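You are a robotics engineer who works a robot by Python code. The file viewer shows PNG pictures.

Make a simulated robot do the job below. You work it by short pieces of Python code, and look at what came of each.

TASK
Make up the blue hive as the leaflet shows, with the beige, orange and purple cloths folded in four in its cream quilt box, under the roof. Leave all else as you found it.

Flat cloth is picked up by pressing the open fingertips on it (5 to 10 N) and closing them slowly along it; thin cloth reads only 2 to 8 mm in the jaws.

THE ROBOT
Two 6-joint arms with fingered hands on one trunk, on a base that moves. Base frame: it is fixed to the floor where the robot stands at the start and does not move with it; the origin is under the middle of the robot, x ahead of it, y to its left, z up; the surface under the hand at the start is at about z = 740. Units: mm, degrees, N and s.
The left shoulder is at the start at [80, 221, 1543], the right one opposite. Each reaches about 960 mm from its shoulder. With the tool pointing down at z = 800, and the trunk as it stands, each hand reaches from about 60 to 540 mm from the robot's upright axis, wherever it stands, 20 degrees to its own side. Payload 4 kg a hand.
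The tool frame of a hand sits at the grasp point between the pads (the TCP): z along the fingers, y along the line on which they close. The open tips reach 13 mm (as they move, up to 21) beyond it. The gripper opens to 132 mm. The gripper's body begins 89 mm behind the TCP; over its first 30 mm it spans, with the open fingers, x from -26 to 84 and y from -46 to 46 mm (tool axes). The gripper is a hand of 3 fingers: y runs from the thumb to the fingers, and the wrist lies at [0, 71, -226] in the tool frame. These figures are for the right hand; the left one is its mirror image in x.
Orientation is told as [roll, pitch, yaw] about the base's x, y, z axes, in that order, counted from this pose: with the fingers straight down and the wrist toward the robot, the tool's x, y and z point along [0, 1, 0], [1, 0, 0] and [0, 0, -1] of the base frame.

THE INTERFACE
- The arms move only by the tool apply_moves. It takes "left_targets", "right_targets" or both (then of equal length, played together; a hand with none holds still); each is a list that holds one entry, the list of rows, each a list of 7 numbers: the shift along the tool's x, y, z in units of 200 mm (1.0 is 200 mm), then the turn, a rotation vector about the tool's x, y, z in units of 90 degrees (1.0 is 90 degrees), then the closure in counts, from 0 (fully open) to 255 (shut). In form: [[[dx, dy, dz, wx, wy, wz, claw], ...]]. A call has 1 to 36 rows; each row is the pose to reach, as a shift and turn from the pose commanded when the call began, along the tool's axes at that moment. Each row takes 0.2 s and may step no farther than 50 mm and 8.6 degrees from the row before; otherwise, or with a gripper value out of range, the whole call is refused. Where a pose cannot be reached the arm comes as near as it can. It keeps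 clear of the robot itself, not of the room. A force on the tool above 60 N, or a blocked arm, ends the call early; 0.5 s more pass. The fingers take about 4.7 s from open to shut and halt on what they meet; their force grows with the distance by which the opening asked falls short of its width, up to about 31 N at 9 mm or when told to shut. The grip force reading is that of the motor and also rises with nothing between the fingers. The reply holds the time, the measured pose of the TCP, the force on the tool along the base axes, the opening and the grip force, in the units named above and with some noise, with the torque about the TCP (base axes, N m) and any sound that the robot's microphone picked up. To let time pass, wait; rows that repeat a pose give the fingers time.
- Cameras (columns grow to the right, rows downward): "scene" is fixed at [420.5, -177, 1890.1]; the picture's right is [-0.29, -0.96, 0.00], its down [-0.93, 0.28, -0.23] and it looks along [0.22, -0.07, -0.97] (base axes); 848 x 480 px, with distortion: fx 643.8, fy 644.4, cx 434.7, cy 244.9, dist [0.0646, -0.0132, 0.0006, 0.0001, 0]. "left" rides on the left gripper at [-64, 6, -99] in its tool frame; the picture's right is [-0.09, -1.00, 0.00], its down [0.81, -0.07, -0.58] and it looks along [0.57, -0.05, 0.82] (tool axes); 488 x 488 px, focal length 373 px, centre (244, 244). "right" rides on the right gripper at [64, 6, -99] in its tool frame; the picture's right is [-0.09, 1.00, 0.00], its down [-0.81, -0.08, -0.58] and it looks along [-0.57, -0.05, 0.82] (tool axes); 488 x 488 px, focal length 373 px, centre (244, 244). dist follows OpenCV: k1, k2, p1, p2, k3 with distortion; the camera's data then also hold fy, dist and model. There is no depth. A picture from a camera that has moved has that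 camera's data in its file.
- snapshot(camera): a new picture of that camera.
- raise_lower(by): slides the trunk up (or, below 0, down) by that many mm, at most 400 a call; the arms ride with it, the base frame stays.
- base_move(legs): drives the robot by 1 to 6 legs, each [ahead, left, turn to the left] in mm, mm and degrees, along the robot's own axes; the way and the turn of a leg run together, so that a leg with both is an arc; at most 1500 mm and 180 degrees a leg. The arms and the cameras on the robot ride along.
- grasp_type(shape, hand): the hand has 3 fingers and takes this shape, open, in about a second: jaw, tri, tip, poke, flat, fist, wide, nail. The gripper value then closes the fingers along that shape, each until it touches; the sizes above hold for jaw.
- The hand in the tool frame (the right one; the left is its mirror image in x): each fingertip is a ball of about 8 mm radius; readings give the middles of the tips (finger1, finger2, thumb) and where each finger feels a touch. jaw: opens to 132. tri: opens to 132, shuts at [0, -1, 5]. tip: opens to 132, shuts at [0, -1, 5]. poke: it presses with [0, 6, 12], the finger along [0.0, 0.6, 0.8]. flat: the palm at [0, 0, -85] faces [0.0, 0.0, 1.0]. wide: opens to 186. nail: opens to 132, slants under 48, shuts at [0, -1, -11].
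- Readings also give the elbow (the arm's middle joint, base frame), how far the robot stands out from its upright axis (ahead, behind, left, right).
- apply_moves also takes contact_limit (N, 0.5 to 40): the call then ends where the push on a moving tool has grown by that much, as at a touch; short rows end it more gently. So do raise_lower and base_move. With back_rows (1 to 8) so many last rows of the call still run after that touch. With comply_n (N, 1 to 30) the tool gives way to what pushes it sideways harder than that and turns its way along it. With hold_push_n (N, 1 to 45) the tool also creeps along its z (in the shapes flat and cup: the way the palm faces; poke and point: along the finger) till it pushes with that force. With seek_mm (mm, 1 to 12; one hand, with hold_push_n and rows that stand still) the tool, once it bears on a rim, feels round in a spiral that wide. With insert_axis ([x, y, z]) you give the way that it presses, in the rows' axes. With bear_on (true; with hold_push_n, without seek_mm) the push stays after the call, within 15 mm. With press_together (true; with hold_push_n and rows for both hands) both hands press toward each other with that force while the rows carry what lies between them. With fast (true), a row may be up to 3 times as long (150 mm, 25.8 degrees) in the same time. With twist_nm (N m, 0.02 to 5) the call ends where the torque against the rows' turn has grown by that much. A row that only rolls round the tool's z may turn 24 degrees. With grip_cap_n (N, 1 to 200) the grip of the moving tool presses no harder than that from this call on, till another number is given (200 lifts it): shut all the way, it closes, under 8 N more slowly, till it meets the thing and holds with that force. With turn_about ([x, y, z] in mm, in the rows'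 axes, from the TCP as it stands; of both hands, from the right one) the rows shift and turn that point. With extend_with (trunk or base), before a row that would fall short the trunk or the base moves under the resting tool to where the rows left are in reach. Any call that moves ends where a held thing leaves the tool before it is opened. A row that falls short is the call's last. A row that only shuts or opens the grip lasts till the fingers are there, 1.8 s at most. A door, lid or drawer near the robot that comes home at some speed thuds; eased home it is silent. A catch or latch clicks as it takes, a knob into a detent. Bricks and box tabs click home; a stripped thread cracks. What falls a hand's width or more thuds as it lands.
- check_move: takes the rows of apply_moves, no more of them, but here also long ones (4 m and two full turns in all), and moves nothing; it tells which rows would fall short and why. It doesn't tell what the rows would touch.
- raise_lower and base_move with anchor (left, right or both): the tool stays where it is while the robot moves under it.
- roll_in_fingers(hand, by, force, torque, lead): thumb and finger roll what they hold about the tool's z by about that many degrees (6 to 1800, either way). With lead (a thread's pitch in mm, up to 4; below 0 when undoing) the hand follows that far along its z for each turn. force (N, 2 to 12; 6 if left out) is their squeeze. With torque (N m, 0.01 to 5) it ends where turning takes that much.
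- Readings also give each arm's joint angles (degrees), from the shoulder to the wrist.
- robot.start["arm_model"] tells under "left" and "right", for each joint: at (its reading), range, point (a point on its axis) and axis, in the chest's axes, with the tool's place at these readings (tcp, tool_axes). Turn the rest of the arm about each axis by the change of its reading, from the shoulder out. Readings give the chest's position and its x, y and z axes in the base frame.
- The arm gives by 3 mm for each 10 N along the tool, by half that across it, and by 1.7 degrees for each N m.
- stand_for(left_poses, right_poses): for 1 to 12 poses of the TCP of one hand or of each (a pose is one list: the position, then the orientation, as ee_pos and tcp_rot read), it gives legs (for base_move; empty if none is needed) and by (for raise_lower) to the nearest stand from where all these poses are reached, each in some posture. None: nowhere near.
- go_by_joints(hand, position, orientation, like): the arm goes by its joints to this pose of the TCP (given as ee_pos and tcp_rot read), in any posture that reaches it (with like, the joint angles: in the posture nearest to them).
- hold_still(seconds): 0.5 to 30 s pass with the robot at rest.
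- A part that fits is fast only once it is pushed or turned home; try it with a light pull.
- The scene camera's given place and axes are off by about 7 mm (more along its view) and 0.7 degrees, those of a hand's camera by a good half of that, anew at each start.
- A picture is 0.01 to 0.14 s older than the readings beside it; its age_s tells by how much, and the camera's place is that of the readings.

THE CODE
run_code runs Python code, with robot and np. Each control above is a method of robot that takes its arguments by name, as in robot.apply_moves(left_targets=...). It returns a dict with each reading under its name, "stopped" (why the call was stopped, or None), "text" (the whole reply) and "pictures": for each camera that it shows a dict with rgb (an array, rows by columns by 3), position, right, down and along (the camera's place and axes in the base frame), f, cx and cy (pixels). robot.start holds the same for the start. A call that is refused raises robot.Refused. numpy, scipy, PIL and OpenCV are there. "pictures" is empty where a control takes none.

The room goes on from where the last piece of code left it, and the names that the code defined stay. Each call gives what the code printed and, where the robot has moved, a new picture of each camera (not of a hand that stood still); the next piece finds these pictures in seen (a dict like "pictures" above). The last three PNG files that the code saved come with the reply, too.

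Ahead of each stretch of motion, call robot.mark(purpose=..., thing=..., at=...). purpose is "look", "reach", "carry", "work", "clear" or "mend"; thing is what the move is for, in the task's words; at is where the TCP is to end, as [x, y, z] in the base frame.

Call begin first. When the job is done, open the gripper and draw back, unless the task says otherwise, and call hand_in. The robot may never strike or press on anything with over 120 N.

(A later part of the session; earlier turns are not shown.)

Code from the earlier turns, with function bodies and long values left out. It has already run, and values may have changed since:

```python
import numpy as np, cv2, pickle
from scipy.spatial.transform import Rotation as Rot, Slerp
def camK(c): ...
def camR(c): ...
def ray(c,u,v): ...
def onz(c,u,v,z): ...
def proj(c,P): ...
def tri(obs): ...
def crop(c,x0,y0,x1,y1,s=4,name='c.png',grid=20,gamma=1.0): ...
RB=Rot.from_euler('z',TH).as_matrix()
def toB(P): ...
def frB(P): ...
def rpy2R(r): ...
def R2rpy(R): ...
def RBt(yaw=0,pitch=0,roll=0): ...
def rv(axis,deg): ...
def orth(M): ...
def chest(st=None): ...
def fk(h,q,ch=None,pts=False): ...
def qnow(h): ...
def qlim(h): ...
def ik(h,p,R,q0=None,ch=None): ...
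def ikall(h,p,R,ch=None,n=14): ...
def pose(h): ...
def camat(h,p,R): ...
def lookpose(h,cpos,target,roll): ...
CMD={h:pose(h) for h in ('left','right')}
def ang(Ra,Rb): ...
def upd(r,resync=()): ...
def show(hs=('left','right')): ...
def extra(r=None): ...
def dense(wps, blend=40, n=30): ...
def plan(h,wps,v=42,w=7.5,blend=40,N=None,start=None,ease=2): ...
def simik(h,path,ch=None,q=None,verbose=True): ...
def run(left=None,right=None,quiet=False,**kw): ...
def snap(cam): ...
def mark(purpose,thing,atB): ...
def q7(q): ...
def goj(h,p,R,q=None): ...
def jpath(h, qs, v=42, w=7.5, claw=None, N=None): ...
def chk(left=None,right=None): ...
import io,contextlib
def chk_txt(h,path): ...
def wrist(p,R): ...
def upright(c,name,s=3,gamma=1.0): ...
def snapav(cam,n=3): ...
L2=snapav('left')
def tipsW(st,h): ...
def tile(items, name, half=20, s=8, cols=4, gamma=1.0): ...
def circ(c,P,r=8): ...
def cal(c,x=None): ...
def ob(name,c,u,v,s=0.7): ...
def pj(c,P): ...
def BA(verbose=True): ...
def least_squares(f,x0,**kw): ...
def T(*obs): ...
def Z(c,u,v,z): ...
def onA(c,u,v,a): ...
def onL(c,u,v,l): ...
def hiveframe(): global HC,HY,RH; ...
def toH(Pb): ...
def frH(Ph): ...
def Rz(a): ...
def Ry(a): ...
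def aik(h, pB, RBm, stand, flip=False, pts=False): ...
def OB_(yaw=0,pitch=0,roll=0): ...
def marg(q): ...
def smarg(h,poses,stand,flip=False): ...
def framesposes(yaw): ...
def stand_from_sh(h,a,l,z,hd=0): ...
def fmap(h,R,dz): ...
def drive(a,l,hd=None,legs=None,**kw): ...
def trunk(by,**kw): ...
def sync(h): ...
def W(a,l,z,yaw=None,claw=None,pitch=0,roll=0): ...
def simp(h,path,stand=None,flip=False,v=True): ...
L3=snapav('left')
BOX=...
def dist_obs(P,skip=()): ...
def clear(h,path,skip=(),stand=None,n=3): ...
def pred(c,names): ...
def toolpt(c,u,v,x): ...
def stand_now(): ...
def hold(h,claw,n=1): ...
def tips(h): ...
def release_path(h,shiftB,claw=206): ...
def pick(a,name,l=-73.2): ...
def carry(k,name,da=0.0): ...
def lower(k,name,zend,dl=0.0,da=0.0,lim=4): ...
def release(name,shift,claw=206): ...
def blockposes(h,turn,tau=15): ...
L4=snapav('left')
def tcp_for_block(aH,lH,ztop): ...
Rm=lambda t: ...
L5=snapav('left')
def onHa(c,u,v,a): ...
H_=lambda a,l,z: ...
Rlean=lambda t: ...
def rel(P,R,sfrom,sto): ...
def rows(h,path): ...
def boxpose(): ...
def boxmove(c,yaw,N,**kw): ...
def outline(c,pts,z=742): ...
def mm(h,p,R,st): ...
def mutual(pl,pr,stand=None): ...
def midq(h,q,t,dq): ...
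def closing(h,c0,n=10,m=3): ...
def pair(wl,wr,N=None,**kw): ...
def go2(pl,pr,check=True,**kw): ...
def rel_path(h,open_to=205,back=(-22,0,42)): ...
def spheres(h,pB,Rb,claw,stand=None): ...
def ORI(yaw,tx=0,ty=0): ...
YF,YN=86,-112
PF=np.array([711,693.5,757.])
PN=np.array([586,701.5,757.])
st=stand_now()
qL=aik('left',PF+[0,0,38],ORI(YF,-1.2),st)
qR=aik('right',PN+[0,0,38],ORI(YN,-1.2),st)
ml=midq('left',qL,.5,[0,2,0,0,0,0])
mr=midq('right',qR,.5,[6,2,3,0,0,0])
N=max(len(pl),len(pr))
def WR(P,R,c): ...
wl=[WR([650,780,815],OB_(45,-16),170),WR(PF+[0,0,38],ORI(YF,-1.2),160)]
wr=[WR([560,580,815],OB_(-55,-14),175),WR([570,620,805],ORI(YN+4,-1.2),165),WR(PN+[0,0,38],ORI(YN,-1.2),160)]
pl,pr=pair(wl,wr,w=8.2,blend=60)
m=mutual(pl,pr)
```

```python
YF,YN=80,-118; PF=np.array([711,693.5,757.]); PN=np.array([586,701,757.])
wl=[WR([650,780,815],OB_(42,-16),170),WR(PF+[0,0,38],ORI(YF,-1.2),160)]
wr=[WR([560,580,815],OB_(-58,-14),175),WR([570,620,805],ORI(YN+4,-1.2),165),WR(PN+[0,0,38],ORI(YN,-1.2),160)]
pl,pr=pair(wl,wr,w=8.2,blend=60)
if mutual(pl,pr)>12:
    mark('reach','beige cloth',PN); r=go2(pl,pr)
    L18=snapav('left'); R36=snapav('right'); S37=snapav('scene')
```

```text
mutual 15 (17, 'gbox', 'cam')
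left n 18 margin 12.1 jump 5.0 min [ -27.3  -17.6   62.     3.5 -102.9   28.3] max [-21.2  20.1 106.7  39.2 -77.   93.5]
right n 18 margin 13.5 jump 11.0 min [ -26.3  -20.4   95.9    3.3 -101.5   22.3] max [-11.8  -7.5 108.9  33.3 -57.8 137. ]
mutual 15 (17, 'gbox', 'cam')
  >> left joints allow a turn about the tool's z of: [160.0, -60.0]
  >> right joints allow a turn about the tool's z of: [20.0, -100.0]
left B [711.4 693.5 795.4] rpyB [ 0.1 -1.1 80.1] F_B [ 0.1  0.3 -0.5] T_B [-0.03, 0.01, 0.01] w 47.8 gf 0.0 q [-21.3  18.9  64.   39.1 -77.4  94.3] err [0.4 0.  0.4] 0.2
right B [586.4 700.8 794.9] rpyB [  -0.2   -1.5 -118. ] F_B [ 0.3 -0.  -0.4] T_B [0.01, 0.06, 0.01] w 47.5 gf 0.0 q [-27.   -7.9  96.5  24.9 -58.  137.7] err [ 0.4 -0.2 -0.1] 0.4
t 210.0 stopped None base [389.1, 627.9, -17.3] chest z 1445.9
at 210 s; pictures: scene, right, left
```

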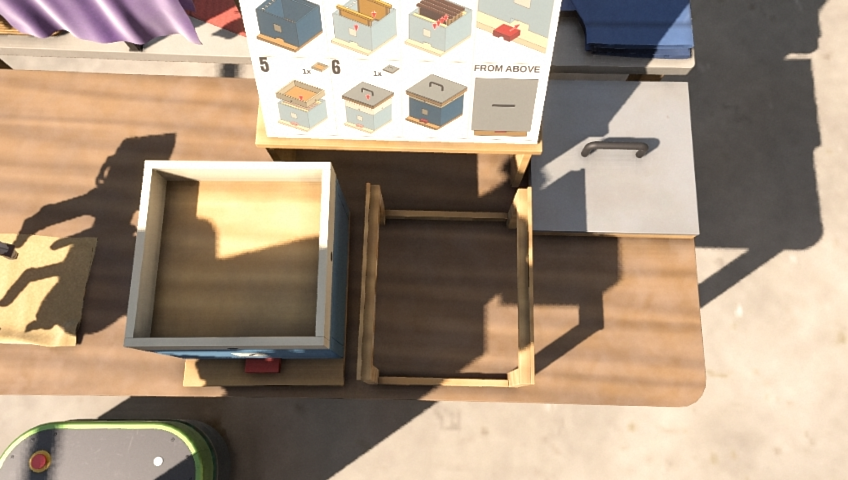

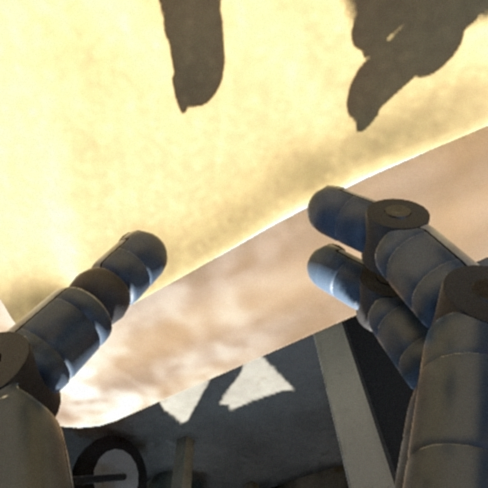

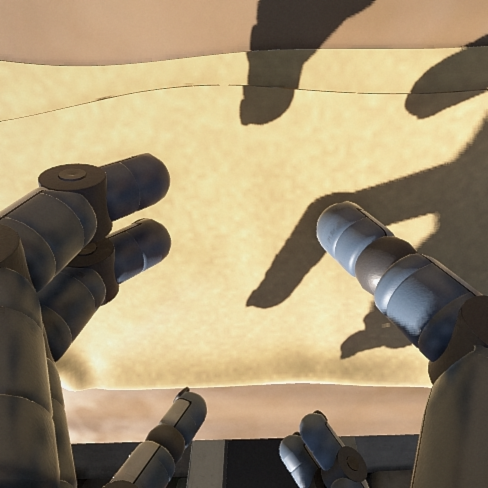

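```python
print('top edge',[Z(L18,u,v,744)[:2] for u,v in [(100,99),(210,85),(330,91)]],'bottom edge',[Z(L18,u,v,742)[:2] for u,v in [(100,65),(210,55),(330,48)]])
print('fold',[Z(R36,u,v,748)[:2] for u,v in [(160,290),(300,211),(440,146)]],[Z(L18,u,v,748)[:2] for u,v in [(180,388),(300,383)]])
def pinch(PLp,RL,PRp,RR,name,c0=160,F=8):
    sync('left'); sync('right')
    mark('reach',name,PRp)
    pl,pr=pair([WR(PLp,RL,c0)],[WR(PRp,RR,c0)],v=14,ease=1.5)
    run(left=pl,right=pr,quiet=True)
    with contextlib.redirect_stdout(io.StringIO()): r=run(left=hold('left',c0,6),right=hold('right',c0,6),hold_push_n=F)
    show(); tips('left'); tips('right')
    mark('work',name,PRp)
    for k in range(4):
        r=run(left=hold('left',255,3),right=hold('right',255,3),hold_push_n=F)
        if not r['stopped']: break
    tips('left'); tips('right')
```

```text
top edge [array([742.3, 747.6]), array([744.1, 704.1]), array([738.4, 658.5])] bottom edge [array([753.9, 744.7]), array([754.1, 702.9]), array([752.9, 658.9])]
fold [array([561.8, 765.8]), array([562.8, 683.1]), array([557.8, 621. ])] [array([559.3, 748.4]), array([560.1, 669.4])]
at 210 s; pictures: none, as the robot has not moved
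```

```python
PF=np.array([720,693.5,759.]); PN=np.array([589,701,759.])
pinch(PF,ORI(YF,-1.2),PN,ORI(YN,-1.2),'beige cloth',c0=156)
```

```text
left B [720.  692.9 755.7] rpyB [ 0.  -0.8 80. ] F_B [-1.3  1.1  8.6] T_B [-0.22, 0.18, -0.05] w 49.9 gf 0.2 q [-20.8  23.5  49.7  41.2 -70.4  87.2] err [0. 0. 0.] 0.0
right B [590.1 701.8 755. ] rpyB [   0.3   -0.8 -118.1] F_B [-0.8 -1.1  9.1] T_B [0.15, -0.11, 0.01] w 49.4 gf 0.0 q [-26.7  -6.4  88.   27.4 -51.1 133.3] err [0. 0. 0.] 0.0
t 213.4 stopped None base [389.0, 628.0, -17.3] chest z 1446.0
left tips [[-12.9, 32.9, 4.9], [12.5, 32.7, 4.4], [-0.4, -33.6, 4.0]] [[738.4, 723.1, 751.3], [713.4, 727.3, 751.8], [714.6, 659.8, 751.2]]
right tips [[12.2, 33.6, 4.7], [-12.2, 32.3, 4.9], [0.1, -32.1, 4.7]] [[585.0, 666.4, 750.8], [564.1, 679.0, 750.5], [605.3, 730.0, 749.9]]
resync left
resync right
  >> left_mean force: [-1.22, 3.26, 7.94]
  >> right_mean force: [2.89, -2.16, 8.2]
  >> left joints allow a turn about the tool's z of: [40.0, -60.0]
  >> right joints allow a turn about the tool's z of: [20.0, -100.0]
left B [719.3 693.3 755.4] rpyB [ 0.2 -1.2 80. ] F_B [-2.1  2.8  8.2] T_B [0.02, 0.13, -0.05] w 4.3 gf 30.3 q [-21.   23.4  49.9  40.8 -70.5  87.6] err [0. 0. 0.] 0.0
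right B [591.5 701.5 753.6] rpyB [   0.5   -0.9 -118.2] F_B [ 3.5 -1.1  8.3] T_B [-0.01, -0.03, -0.04] w 4.1 gf 31.1 q [-26.7  -6.3  87.7  27.2 -50.8 133.3] err [0. 0. 0.] 0.0
t 217.4 stopped None base [389.1, 627.9, -17.3] chest z 1446.0
left tips [[-12.2, 2.6, 3.0], [11.5, 2.9, 5.6], [0.1, -12.1, 1.6]] [[731.7, 693.8, 752.4], [708.4, 698.3, 749.9], [717.1, 681.4, 753.5]]
right tips [[11.6, 0.0, 3.1], [-12.0, -0.8, 4.0], [0.1, -14.5, 1.6]] [[601.8, 695.9, 750.6], [581.3, 707.8, 749.5], [598.5, 714.2, 751.8]]
at 217 s; pictures: scene, right, left
```

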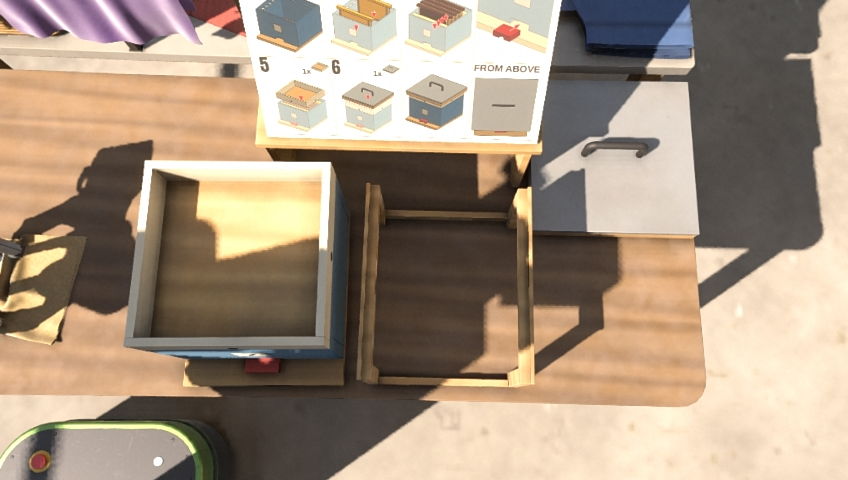

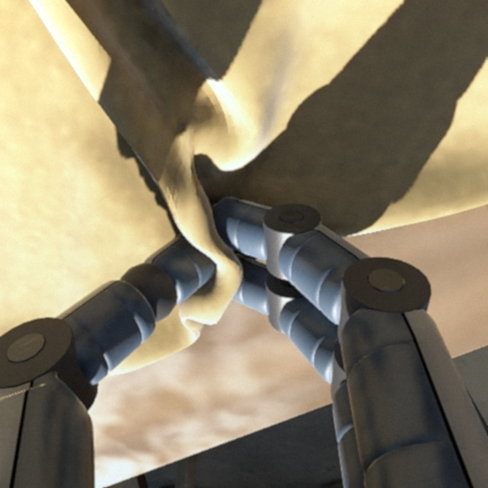

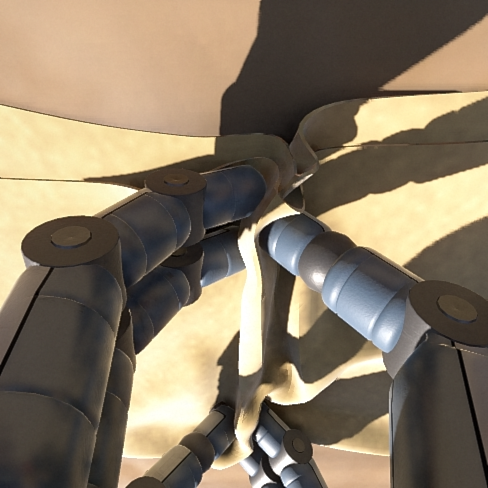

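```python
sync('left'); sync('right')
pl0=toB(CMD['left'][0]); pr0=toB(CMD['right'][0])
mark('carry','beige cloth',(607,175,962))
wl=[WR([pl0[0]-1,pl0[1],800],ORI(YF),255),WR([733,700,1020],ORI(YF+4),255)]
wr=[WR([pr0[0]+2,pr0[1],800],ORI(YN),255),WR([608,702,1020],ORI(YN),255)]
pl,pr=pair(wl,wr,v=26,blend=30,ease=3)
r=go2(pl,pr)
L19=snapav('left'); R37=snapav('right')
```

```text
left n 14 margin 11.8 jump 6.0 min [ -21.    19.6   49.3   39.1 -103.2   87.6] max [-19.4  24.5  93.2  40.9 -70.8 117.6]
right n 14 margin 21.0 jump 4.0 min [-26.2  -7.2  88.   22.8 -92.6 133.2] max [-24.4   1.7 124.9  27.3 -51.6 151. ]
mutual 17 (0, 'gbox', 'cam')
  >> left joints allow a turn about the tool's z of: [20.0, -60.0]
  >> right joints allow a turn about the tool's z of: [20.0, -40.0]
left B [ 731.8  700.4 1017.2] rpyB [-0.5  0.2 83.8] F_B [-0.3  0.  -0.3] T_B [0.04, 0.05, -0.03] w 4.1 gf 30.7 q [ -19.3   22.9   95.3   40.  -103.1  117.6] err [-1.2  0.4 -2.8] 0.6
right B [ 607.5  702.  1015.9] rpyB [   0.    -0.4 -117.8] F_B [ 1.1  0.2 -0.9] T_B [-0.05, 0.06, -0.01] w 3.4 gf 30.7 q [-25.2   0.9 125.3  22.4 -92.4 151. ] err [-0.5  0.  -4.1] 0.4
t 220.8 stopped None base [389.1, 627.9, -17.3] chest z 1445.9
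at 221 s; pictures: scene, right, left
```

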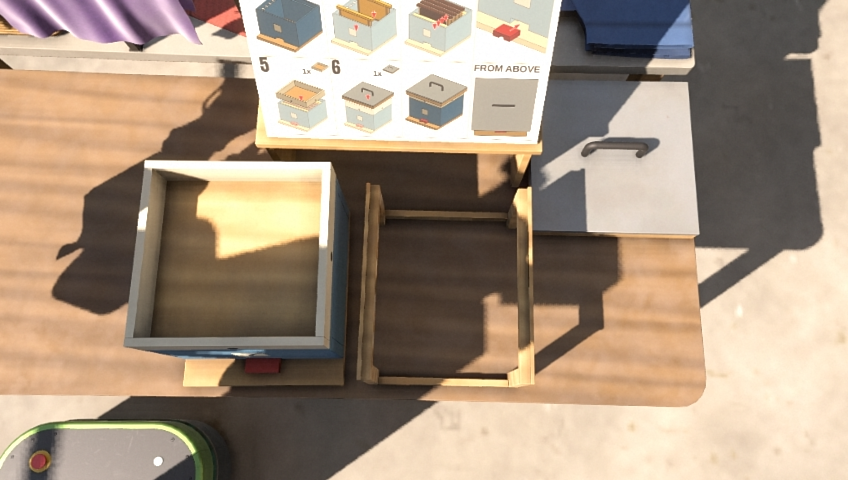

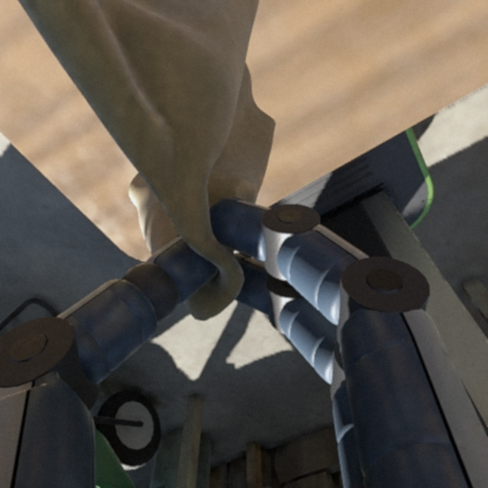

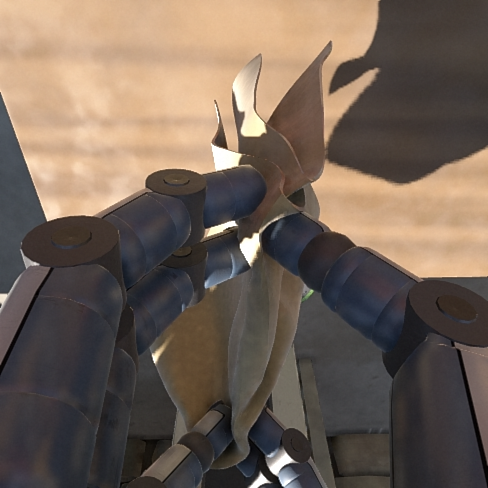

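```python
trunk(62)
s=stand_now(); drive(s[0],s[1]-365,0.4)
L20=snapav('left'); R38=snapav('right'); S38=snapav('scene')
```

```text
left B [ 731.9  700.7 1078.1] rpyB [-0.4  0.1 83.8] F_B [-0.5  0.  -0.8] T_B [-0.0, 0.04, -0.03] w 4.1 gf 30.8 q [ -19.3   22.9   95.1   40.  -103.1  117.4] err [-1.2  0.4 -2.8] 0.6
right B [ 607.5  701.8 1077.2] rpyB [  -0.1   -0.5 -117.8] F_B [ 1.2  0.6 -1.2] T_B [-0.09, 0.05, -0.02] w 3.4 gf 31.3 q [-25.2   0.8 125.2  22.4 -92.4 151. ] err [-0.5  0.  -4.1] 0.4
t 224.9 stopped None base [389.1, 627.9, -17.3] chest z 1508.0
left B [ 731.8  340.6 1079.1] rpyB [-0.4  0.  83.9] F_B [-0.3  0.1 -0.4] T_B [0.02, 0.09, -0.03] w 4.1 gf 30.6 q [ -19.5   23.1   95.1   39.8 -103.3  117.6] err [-1.2  0.5 -2.8] 0.6
right B [ 607.3  342.1 1077.8] rpyB [  -0.1   -0.3 -117.7] F_B [ 0.8  0.2 -0.6] T_B [-0.05, -0.01, -0.01] w 3.4 gf 30.7 q [-25.1   0.8 125.3  22.7 -92.3 151. ] err [-0.5  0.  -4.1] 0.4
t 227.7 stopped None base [284.4, 280.5, -17.5] chest z 1507.9
stand [ 175.9  354.9    0.2 1507.9]
at 228 s; pictures: scene, right, left
```

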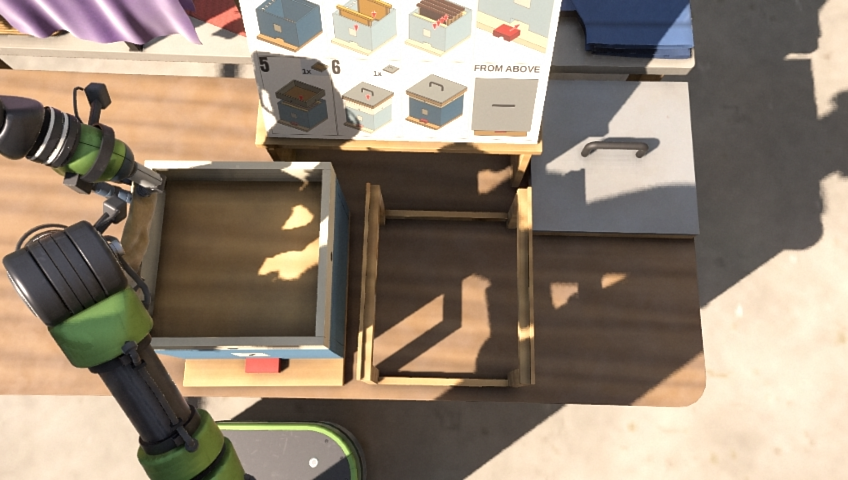

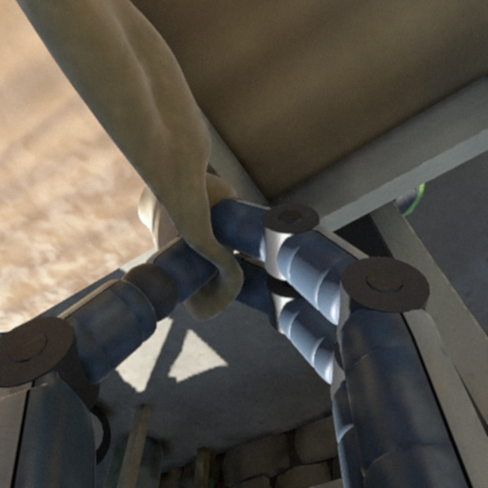

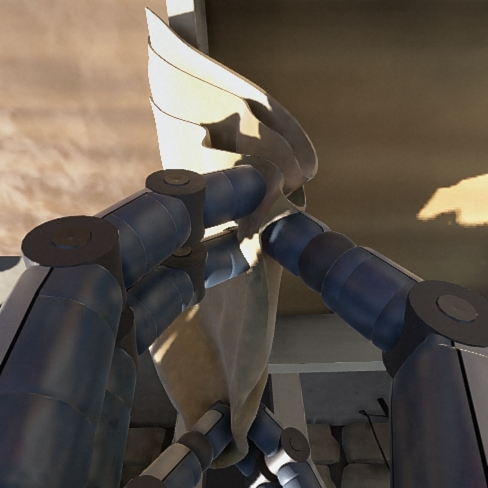

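```python
print('far corner',onL(L20,148,8,378),onL(L20,148,38,380))
sync('left'); sync('right')
def lay(aF,aN,pts,RF,RN,v=14):
    wl=[WR([aF,l,z],RF,255) for l,z in pts]; wr=[WR([aN,l+1,z],RN,255) for l,z in pts]
    pl,pr=pair(wl,wr,v=v,blend=25,ease=2); clear('left',pl,skip=('hive',),n=1); clear('right',pr,skip=('hive',),n=1)
    return go2(pl,pr)
r=lay(728,603,[(275,1020),(218,988),(170,962)],ORI(84),ORI(-116))
L21=snapav('left'); R39=snapav('right'); S39=snapav('scene')
```

```text
far corner [788.  378.  995.8] [777.  380.  994.7]
left clear [(('rack', 'fing'), 98, 16)]
right clear [(('rack', 'fing'), 96, 16)]
left n 17 margin 12.5 jump 3.0 min [ -35.4   23.5   58.    35.8 -102.5  114.2] max [-19.5  33.6  93.7  39.8 -72.9 117.3]
right n 17 margin 21.8 jump 2.0 min [-24.4 -10.1 115.7  23.1 -92.1 116. ] max [  5.1   1.  124.6  36.9 -87.6 150.2]
mutual 19 (0, 'palm', 'cam')
  >> left joints allow a turn about the tool's z of: [50.0, -50.0]
  >> right joints allow a turn about the tool's z of: [50.0, -40.0]
left B [727.3 167.5 961.9] rpyB [-0.4 -0.1 83.9] F_B [-0.8  0.4  0.1] T_B [-0.02, 0.05, -0.01] w 4.1 gf 31.1 q [-35.7  32.4  60.1  35.5 -73.4 114.6] err [-0.7 -2.5 -0.1] 0.4
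right B [602.8 168.5 961.8] rpyB [  -0.1    0.1 -116.2] F_B [ 0.6  0.4 -0.6] T_B [-0.09, -0.06, -0.03] w 3.1 gf 31.5 q [  5.1 -10.7 116.4  36.8 -88.8 116.3] err [-0.2 -2.5 -0.2] 0.2
t 233.2 stopped None base [284.3, 280.2, -17.5] chest z 1507.9
at 233 s; pictures: scene, right, left
```

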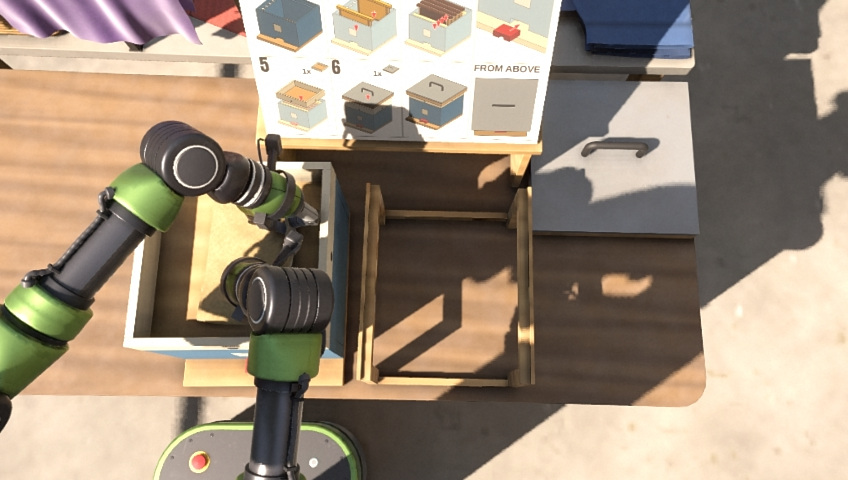

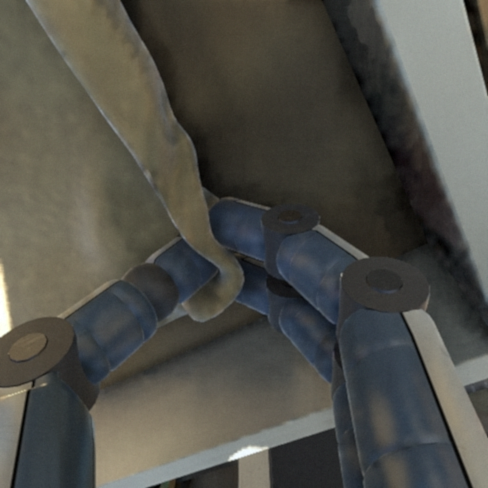

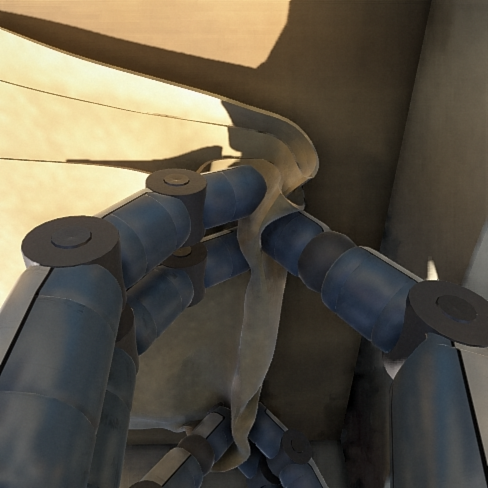

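```python
def letgo(h,up=95,dl=0,c=212):
    p,R=CMD[h]; pa=[(p+[0,0,1],R,c),(p+[0,0,2],R,c),(p+[0,0,4],R,c),(p+frB([0,-2,8]),R,c)]
    return pa+plan(h,[(p+frB([0,-3,40]),R,c-8),(p+frB([0,dl,up]),R,c-25)],start=pa[-1],v=22,ease=1.5,blend=20)
sync('left'); sync('right')
mark('clear','beige cloth',(603,215,1060))
run(left=letgo('left',100,45),right=letgo('right',100,45))
L22=snapav('left'); R40=snapav('right'); S40=snapav('scene')
```

```text
>> left joints allow a turn about the tool's z of: [40.0, -50.0]
  >> right joints allow a turn about the tool's z of: [40.0, -20.0]
left B [ 728.   213.1 1061.2] rpyB [ 0.2  0.  83.9] F_B [ 0.4 -0.3 -0.8] T_B [0.03, 0.06, -0.01] w 33.1 gf 0.0 q [-31.8  30.   80.9  35.5 -90.9 122.4] err [ 0.6  0.7 -0.7] 0.6
right B [ 602.1  213.9 1061.6] rpyB [   0.     0.  -116.2] F_B [ 0.1 -0.2 -1. ] T_B [0.06, -0.0, 0.0] w 33.1 gf 0.0 q [ -3.5  -5.9 129.4  34.3 -98.9 133. ] err [-0.7  0.3 -0.2] 0.1
t 235.8 stopped None base [284.3, 280.2, -17.5] chest z 1507.9
at 236 s; pictures: scene, right, left
```

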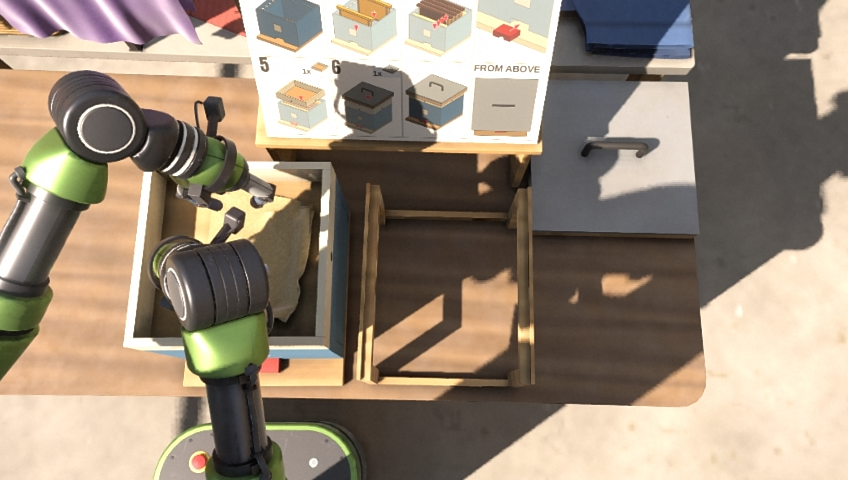

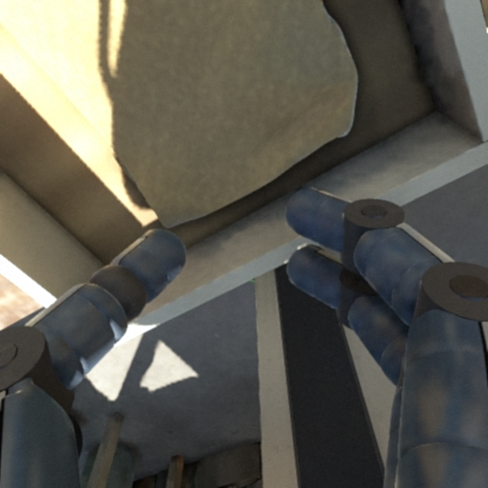

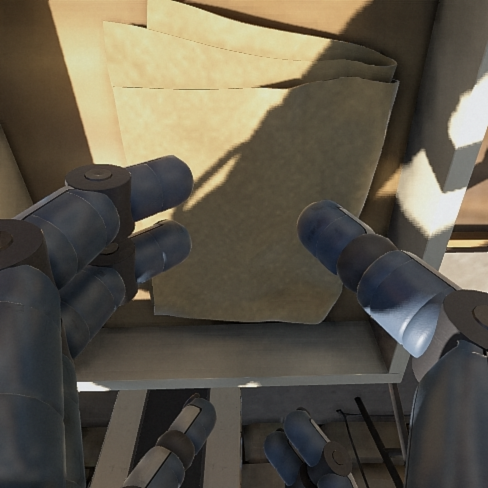

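```python
pts={'top far L':(114,87),'2nd far L':(103,22),'3rd':(148,0),'top far R':(398,81),'3rd R':(395,65),'near R':(322,323),'near L':(155,315)}
for k,(u,v) in pts.items(): print(k,Z(L22,u,v,945))
print([Z(R40,u,v,945) for u,v in [(163,225),(348,134),(357,80),(0,45),(150,228)]])
crop(L22,60,0,440,340,4,'a.png',gamma=.9)
```

```text
top far L [745.9 282.5 945. ]
2nd far L [776.4 281.4 945. ]
3rd [785.2 257.6 945. ]
top far R [746.6 128.3 945. ]
3rd R [754.5 131.7 945. ]
near R [558.7 149.6 945. ]
near L [570.7 286.8 945. ]
[array([577.5, 291.5, 945. ]), array([570.9, 160.1, 945. ]), array([596. , 144.7, 945. ]), array([706.7, 294.5, 945. ]), array([580.2, 300.6, 945. ])]
at 236 s; pictures: a.png
```

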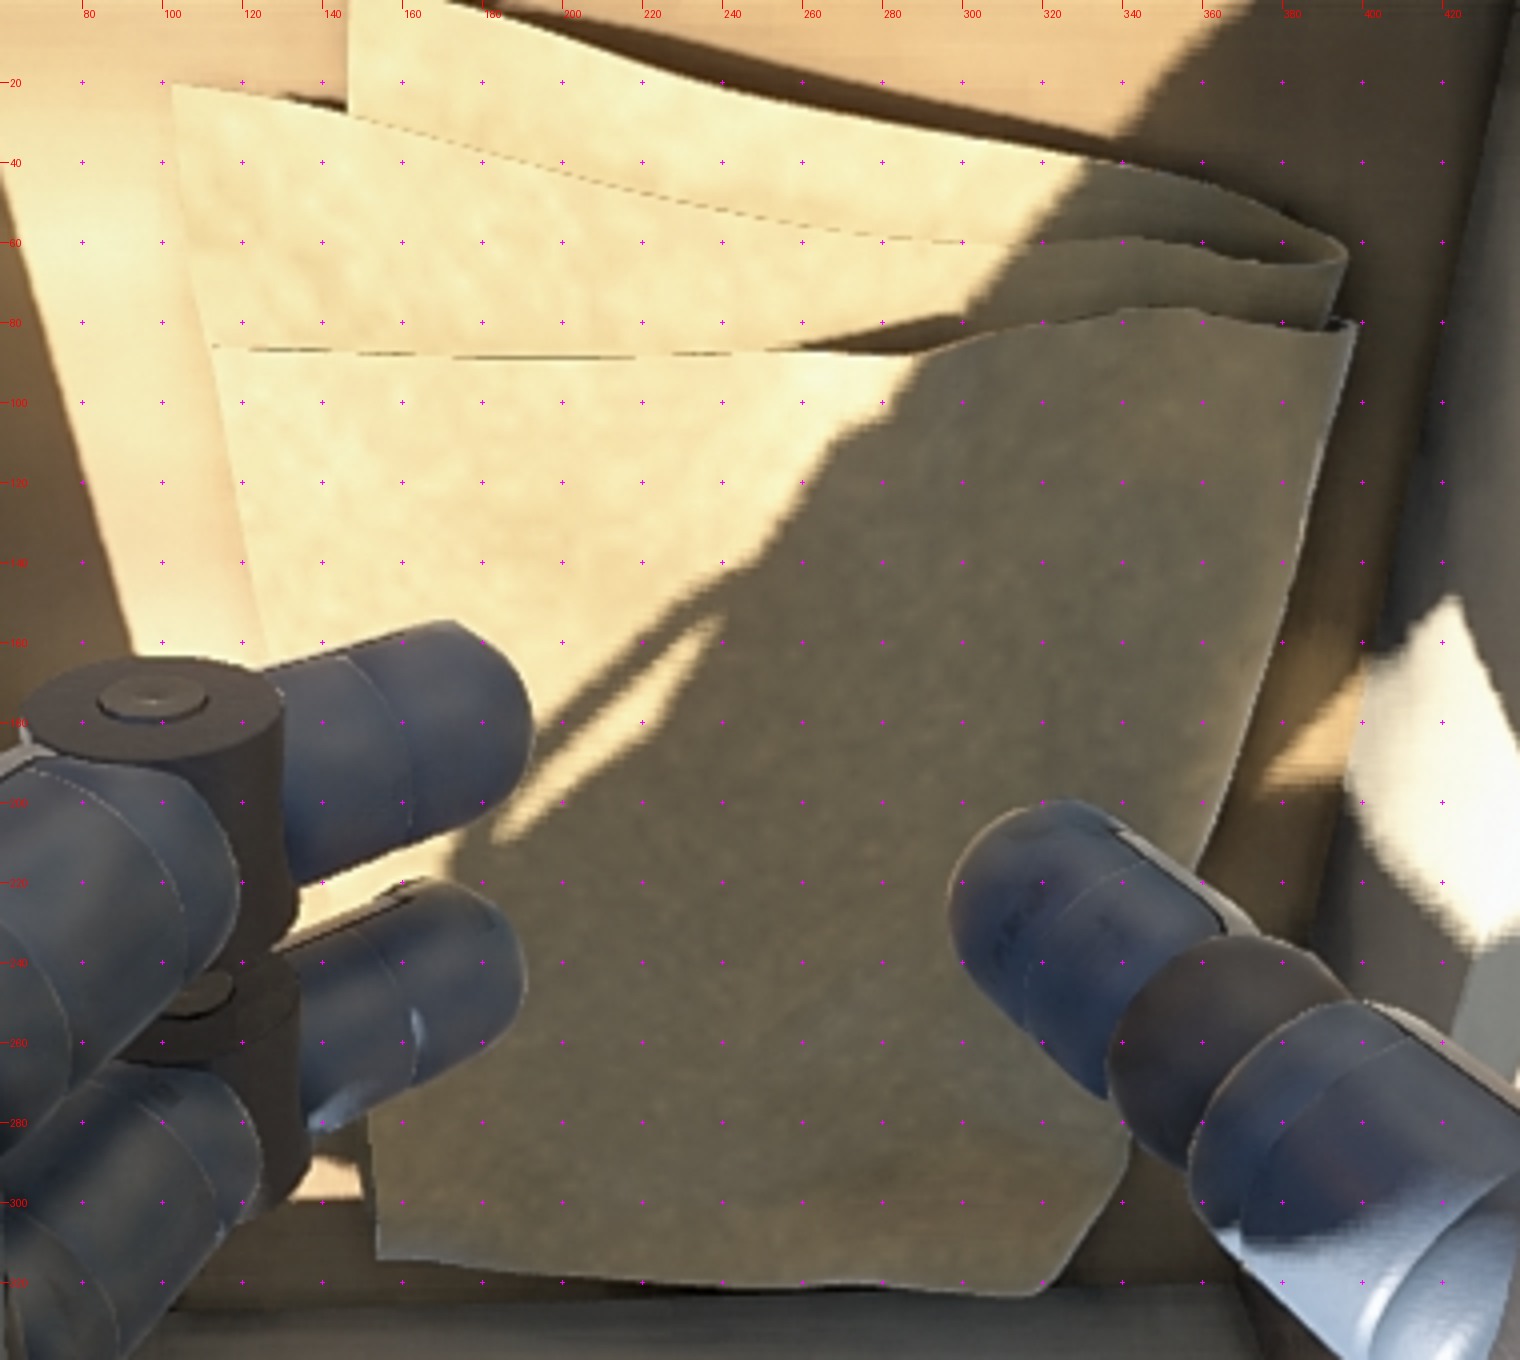

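```python
mark('reach','orange cloth',(995,632,1201))
drive(198,735,0.2)
S41=snapav('scene'); crop(S41,110,140,360,380,5,'a.png',gamma=.85)
st=stand_now(); sync('left'); sync('right')
PIT=-92
hl=np.array([945,845,1201.]); hr=np.array([945,632,1201.])
qL=aik('left',hl,OB_(0,PIT),st); qR=aik('right',hr,OB_(0,PIT),st); print(qL,qR,qnow('left'),qnow('right'))
ml=midq('left',qL,.5,[5,0,0,0,0,0]); mr=midq('right',qR,.5,[9,0,0,0,0,0])
pl=jpath('left',[ml,qL],claw=175,w=8.2); pr=jpath('right',[mr,qR],claw=175,w=8.2); N=max(len(pl),len(pr))
pl=jpath('left',[ml,qL],claw=175,N=N); pr=jpath('right',[mr,qR],claw=175,N=N)
simp('left',pl); simp('right',pr); clear('left',pl); clear('right',pr); mutual(pl,pr); chk(left=pl,right=pr)
print([toB(p).round().tolist() for p,R,c in pl[::3]],[toB(p).round().tolist() for p,R,c in pr[::3]])
```

```text
left B [ 748.8  609.7 1062. ] rpyB [ 0.1  0.2 84.1] F_B [ 0.8  0.1 -0.5] T_B [0.01, 0.12, -0.01] w 33.1 gf 0.1 q [-31.8  30.   80.8  35.5 -90.9 122.4] err [ 0.6  0.7 -0.7] 0.6
right B [ 622.8  610.3 1062.4] rpyB [   0.1   -0.2 -116. ] F_B [0.4 0.  0.1] T_B [0.01, 0.08, 0.03] w 33.4 gf 0.0 q [ -3.4  -5.9 129.5  34.3 -98.9 132.9] err [-0.7  0.3 -0.2] 0.1
t 238.1 stopped None base [416.9, 645.6, -17.3] chest z 1507.9
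stand [ 196.1  747.7    0.4 1507.9]
[-16.3  14.2 100.8 -13.8 -64.8  15.9] [-13.2  13.  102.4 -11.8 -64.7  13.5] [-31.8  30.   80.8  35.5 -90.9 122.4] [ -3.4  -5.9 129.5  34.3 -98.9 132.9]
left n 20 margin 24.9 jump 6.0 min [-31.2  14.1  80.1 -13.5 -90.1  15.9] max [-16.   30.3 100.9  35.  -64.7 120.5]
right n 20 margin 16.4 jump 8.0 min [-13.4  -4.9 102.4 -12.1 -98.6  13.5] max [  0.2  13.2 128.3  33.4 -64.9 130.8]
left clear [(('rod', 'tip'), 17, 14), (('rod', 'fing'), 32, 13), (('rod', 'cam'), 85, 8)]
right clear [(('rod', 'tip'), 26, 19), (('rod', 'fing'), 47, 19), (('rod', 'palm'), 109, 19)]
mutual 22 (0, 'palm', 'cam')
every row is in reach
[[756.0, 615.0, 1061.0], [826.0, 673.0, 1061.0], [887.0, 743.0, 1077.0], [928.0, 805.0, 1107.0], [944.0, 826.0, 1141.0], [949.0, 840.0, 1174.0], [946.0, 846.0, 1200.0]] [[630.0, 606.0, 1062.0], [709.0, 559.0, 1063.0], [782.0, 509.0, 1084.0], [841.0, 489.0, 1116.0], [888.0, 524.0, 1148.0], [922.0, 573.0, 1179.0], [944.0, 629.0, 1201.0]]
at 238 s; pictures: scene, right, left, a.png
```

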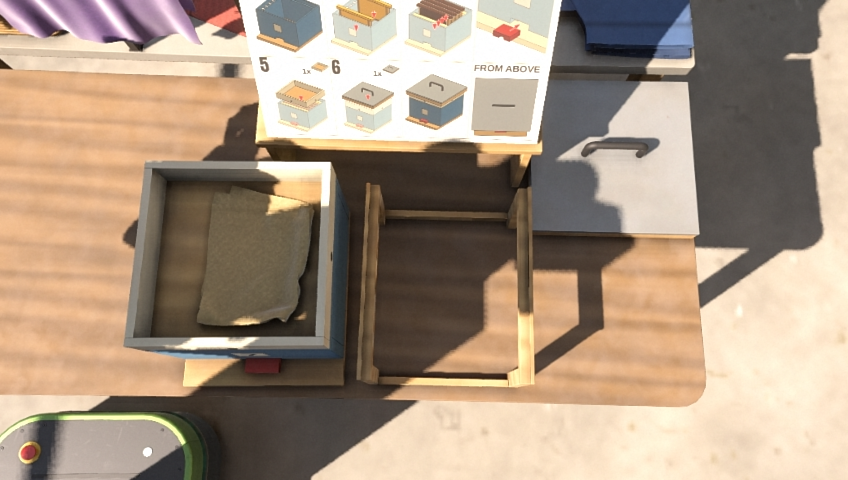

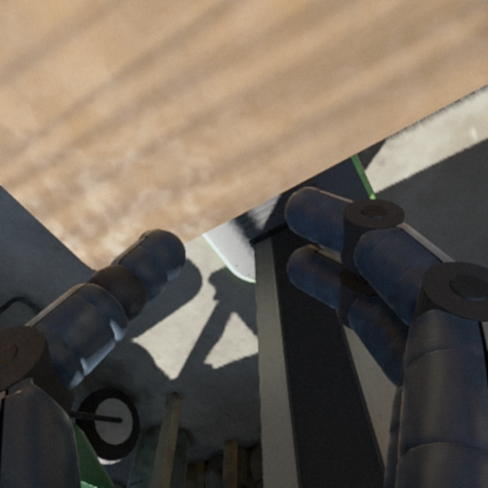

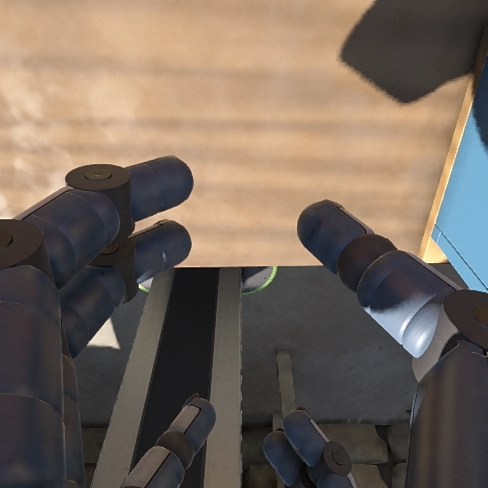

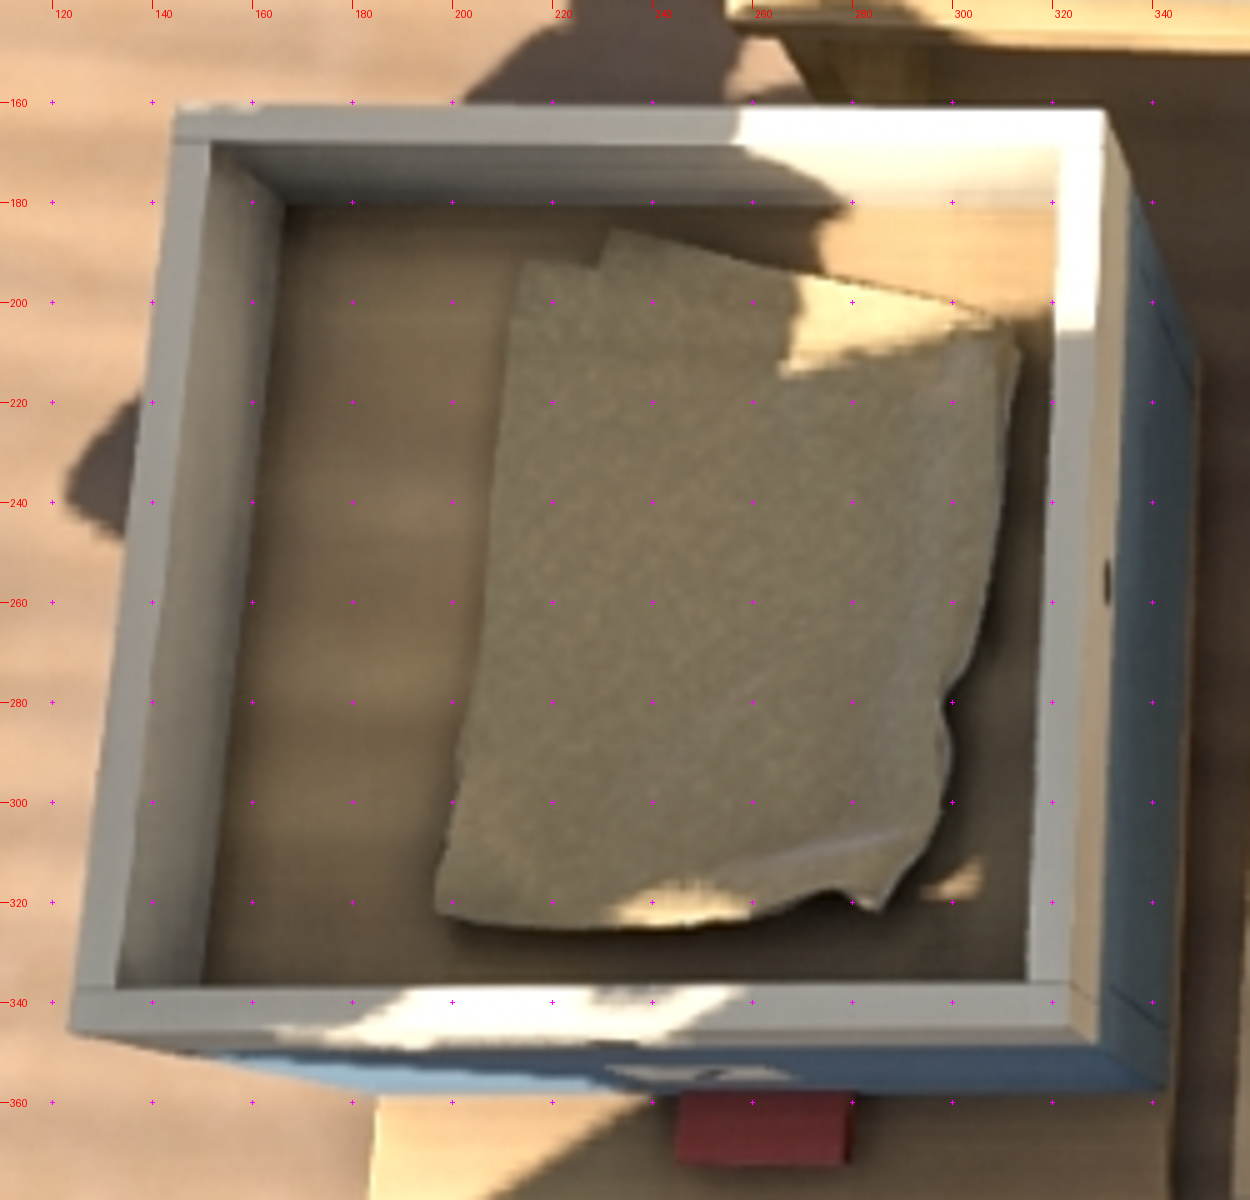

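```python
hl=np.array([945,845,1201.]); hr=np.array([945,632,1201.])
def slerpR(Ra,Rb,t): return Ra@Rot.from_rotvec(Rot.from_matrix(Ra.T@Rb).as_rotvec()*t).as_matrix()
def to_rail(hl,hr,claw=172):
    Rl=RB.T@CMD['left'][1]; Rr=RB.T@CMD['right'][1]; Rt=OB_(0,PIT)
    a=toB(CMD['left'][0]); b=toB(CMD['right'][0])
    wl=[WR([(a[0]+hl[0])/2-10,a[1]*.2+hl[1]*.8,1160],slerpR(Rl,Rt,.55),claw),WR(hl,Rt,claw)]
    wr=[WR([(b[0]+hr[0])/2-20,min(b[1],hr[1])-25,1140],slerpR(Rr,Rt,.55),claw),WR(hr,Rt,claw)]
    return pair(wl,wr,w=8.2,blend=120)
pl,pr=to_rail(hl,hr); clear('left',pl); clear('right',pr)
if mutual(pl,pr)>15 and min(simp('left',pl,v=False),simp('right',pr,v=False))>2:
    r=go2(pl,pr)
    L23=snapav('left'); R41=snapav('right'); S42=snapav('scene')
```

```text
left clear [(('rod', 'tip'), 27, 18), (('rod', 'fing'), 48, 18), (('post2', 'tip'), 106, 18)]
right clear [(('rod', 'tip'), 27, 18), (('rod', 'fing'), 48, 18), (('rod', 'palm'), 109, 18)]
mutual -4 (5, 'palm', 'cam')
at 238 s; pictures: none, as the robot has not moved
```

```python
def to_rail(hl,hr,claw=172):
    Rl=RB.T@CMD['left'][1]; Rr=RB.T@CMD['right'][1]; Rt=OB_(0,PIT)
    a=toB(CMD['left'][0]); b=toB(CMD['right'][0])
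    wl=[WR([a[0]+40,a[1]*.45+hl[1]*.55,1100],slerpR(Rl,Rt,.2),claw),WR([(a[0]+hl[0])/2+10,hl[1],1165],slerpR(Rl,Rt,.6),claw),WR(hl,Rt,claw)]
    wr=[WR([b[0]+10,min(b[1],hr[1])-30,1085],slerpR(Rr,Rt,.2),claw),WR([(b[0]+hr[0])/2-15,min(b[1],hr[1])-30,1145],slerpR(Rr,Rt,.6),claw),WR(hr,Rt,claw)]
    return pair(wl,wr,w=8.2,blend=120)
pl,pr=to_rail(hl,hr); clear('left',pl); clear('right',pr)
if mutual(pl,pr)>15 and min(simp('left',pl),simp('right',pr))>2:
    r=go2(pl,pr)
    L23=snapav('left'); R41=snapav('right'); S42=snapav('scene')
```

```text
left clear [(('rod', 'tip'), 27, 18), (('rod', 'fing'), 48, 18), (('post2', 'tip'), 106, 18)]
right clear [(('rod', 'tip'), 27, 18), (('rod', 'fing'), 48, 18), (('rod', 'palm'), 109, 18)]
mutual 23 (0, 'palm', 'cam')
left n 19 margin 5.7 jump 7.0 min [ -31.1   14.2   80.8  -13.8 -109.3   15.9] max [-16.3  30.3 107.5  35.  -64.8 121. ]
right n 19 margin 9.6 jump 8.0 min [ -18.4   -5.3  102.4  -12.6 -105.4   13.5] max [ -3.8  13.  132.9  33.3 -64.7 131.4]
left n 19 margin 5.7 jump 7.0 min [ -31.1   14.2   80.8  -13.8 -109.3   15.9] max [-16.3  30.3 107.5  35.  -64.8 121. ]
right n 19 margin 9.6 jump 8.0 min [ -18.4   -5.3  102.4  -12.6 -105.4   13.5] max [ -3.8  13.  132.9  33.3 -64.7 131.4]
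mutual 23 (0, 'palm', 'cam')
  >> left joints allow a turn about the tool's z of: [180.0, -150.0]
  >> right joints allow a turn about the tool's z of: [150.0, -180.0]
left B [ 945.4  841.8 1200.6] rpyB [ 171.1  -88.1 -171.1] F_B [0.9 4.6 2.1] T_B [-0.01, 0.31, -0.67] w 41.5 gf 0.0 q [-16.4  13.6 101.9 -13.9 -65.3  15.6] err [ 0.4 -3.2 -0.4] 0.3
right B [ 945.3  628.9 1200.4] rpyB [ 168.7  -88.  -168.8] F_B [-1.4  2.8  0.2] T_B [0.03, 0.05, -0.3] w 40.3 gf 0.1 q [-13.3  12.4 103.4 -11.8 -65.   14. ] err [ 0.3 -3.1 -0.6] 0.4
t 242.9 stopped None base [417.0, 646.1, -17.3] chest z 1507.9
at 243 s; pictures: scene, right, left
```

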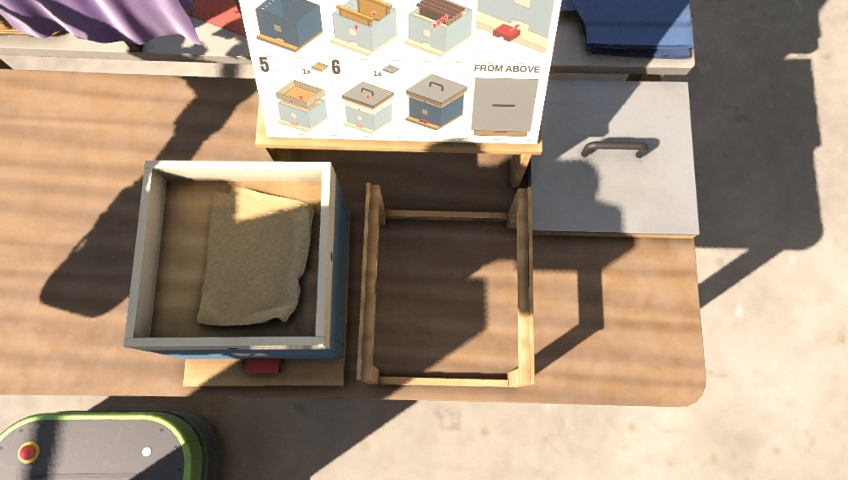

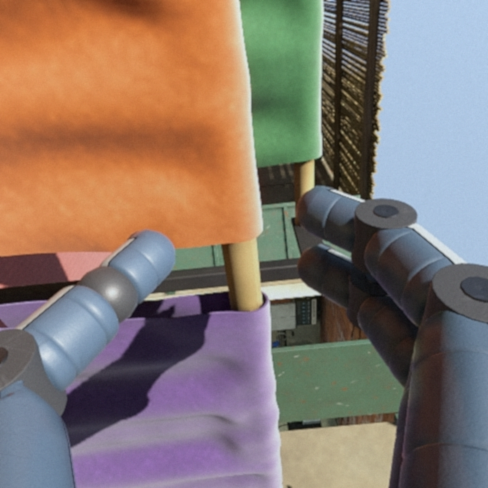

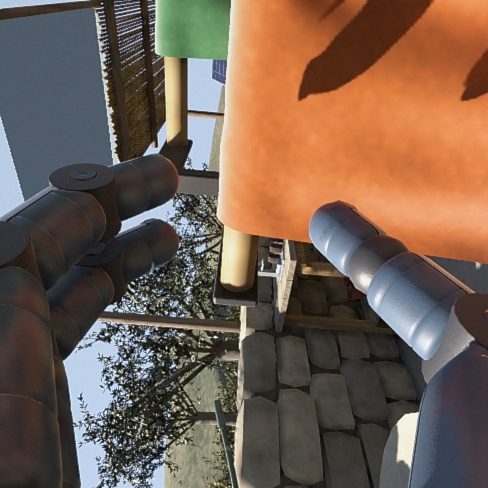

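```python
print('right rod',[onA(R41,u,v,1000) for u,v in [(222,248),(257,244),(230,305),(262,305)]],'cloth top',onA(R41,262,232,1000),onA(R41,247,80,1000),'edge',onA(R41,180,247,987),onA(R41,0,252,987))
print('left rod',[onA(L23,u,v,1000) for u,v in [(224,232),(251,237),(221,285),(250,287)]],'cloth top',onA(L23,217,215,1000),onA(L23,226,80,1000),'edge',onA(L23,290,240,987),onA(L23,480,262,987))
print('rod L end',T((L23,235,287),(L4,354,109.5),(L5,368,182)),'purple top L',T((R41,267,300),(L2,251.5,145),(L3,248,221)))
crop(R41,180,180,320,340,7,'a.png',grid=10); crop(L23,180,170,320,320,7,'b.png',grid=10)
```

```text
right rod [array([1000. ,  595.9, 1190. ]), array([1000. ,  596.2, 1207.7]), array([1000. ,  556.1, 1189.4]), array([1000. ,  553.7, 1207.3])] cloth top [1000.   603.  1210.7] [1000.   673.1 1209.8] edge [ 987.   608.1 1172.5] [ 987.   615.3 1092.1]
left rod [array([1000. ,  879. , 1208.8]), array([1000. ,  880.6, 1195.3]), array([1000. ,  913.7, 1208.6]), array([1000. ,  913.4, 1192.7])] cloth top [1000.   869.6 1212.7] [1000.   809.  1211.9] edge [ 987.   871.8 1178.1] [ 987.  875. 1088.]
rod L end (array([ 999.2,  911.4, 1202.5]), [2.3, 1.0, 1.4]) purple top L (array([1003.7,  555.8, 1212.3]), [2.3, 1.1, 1.2])
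at 243 s; pictures: a.png, b.png
```

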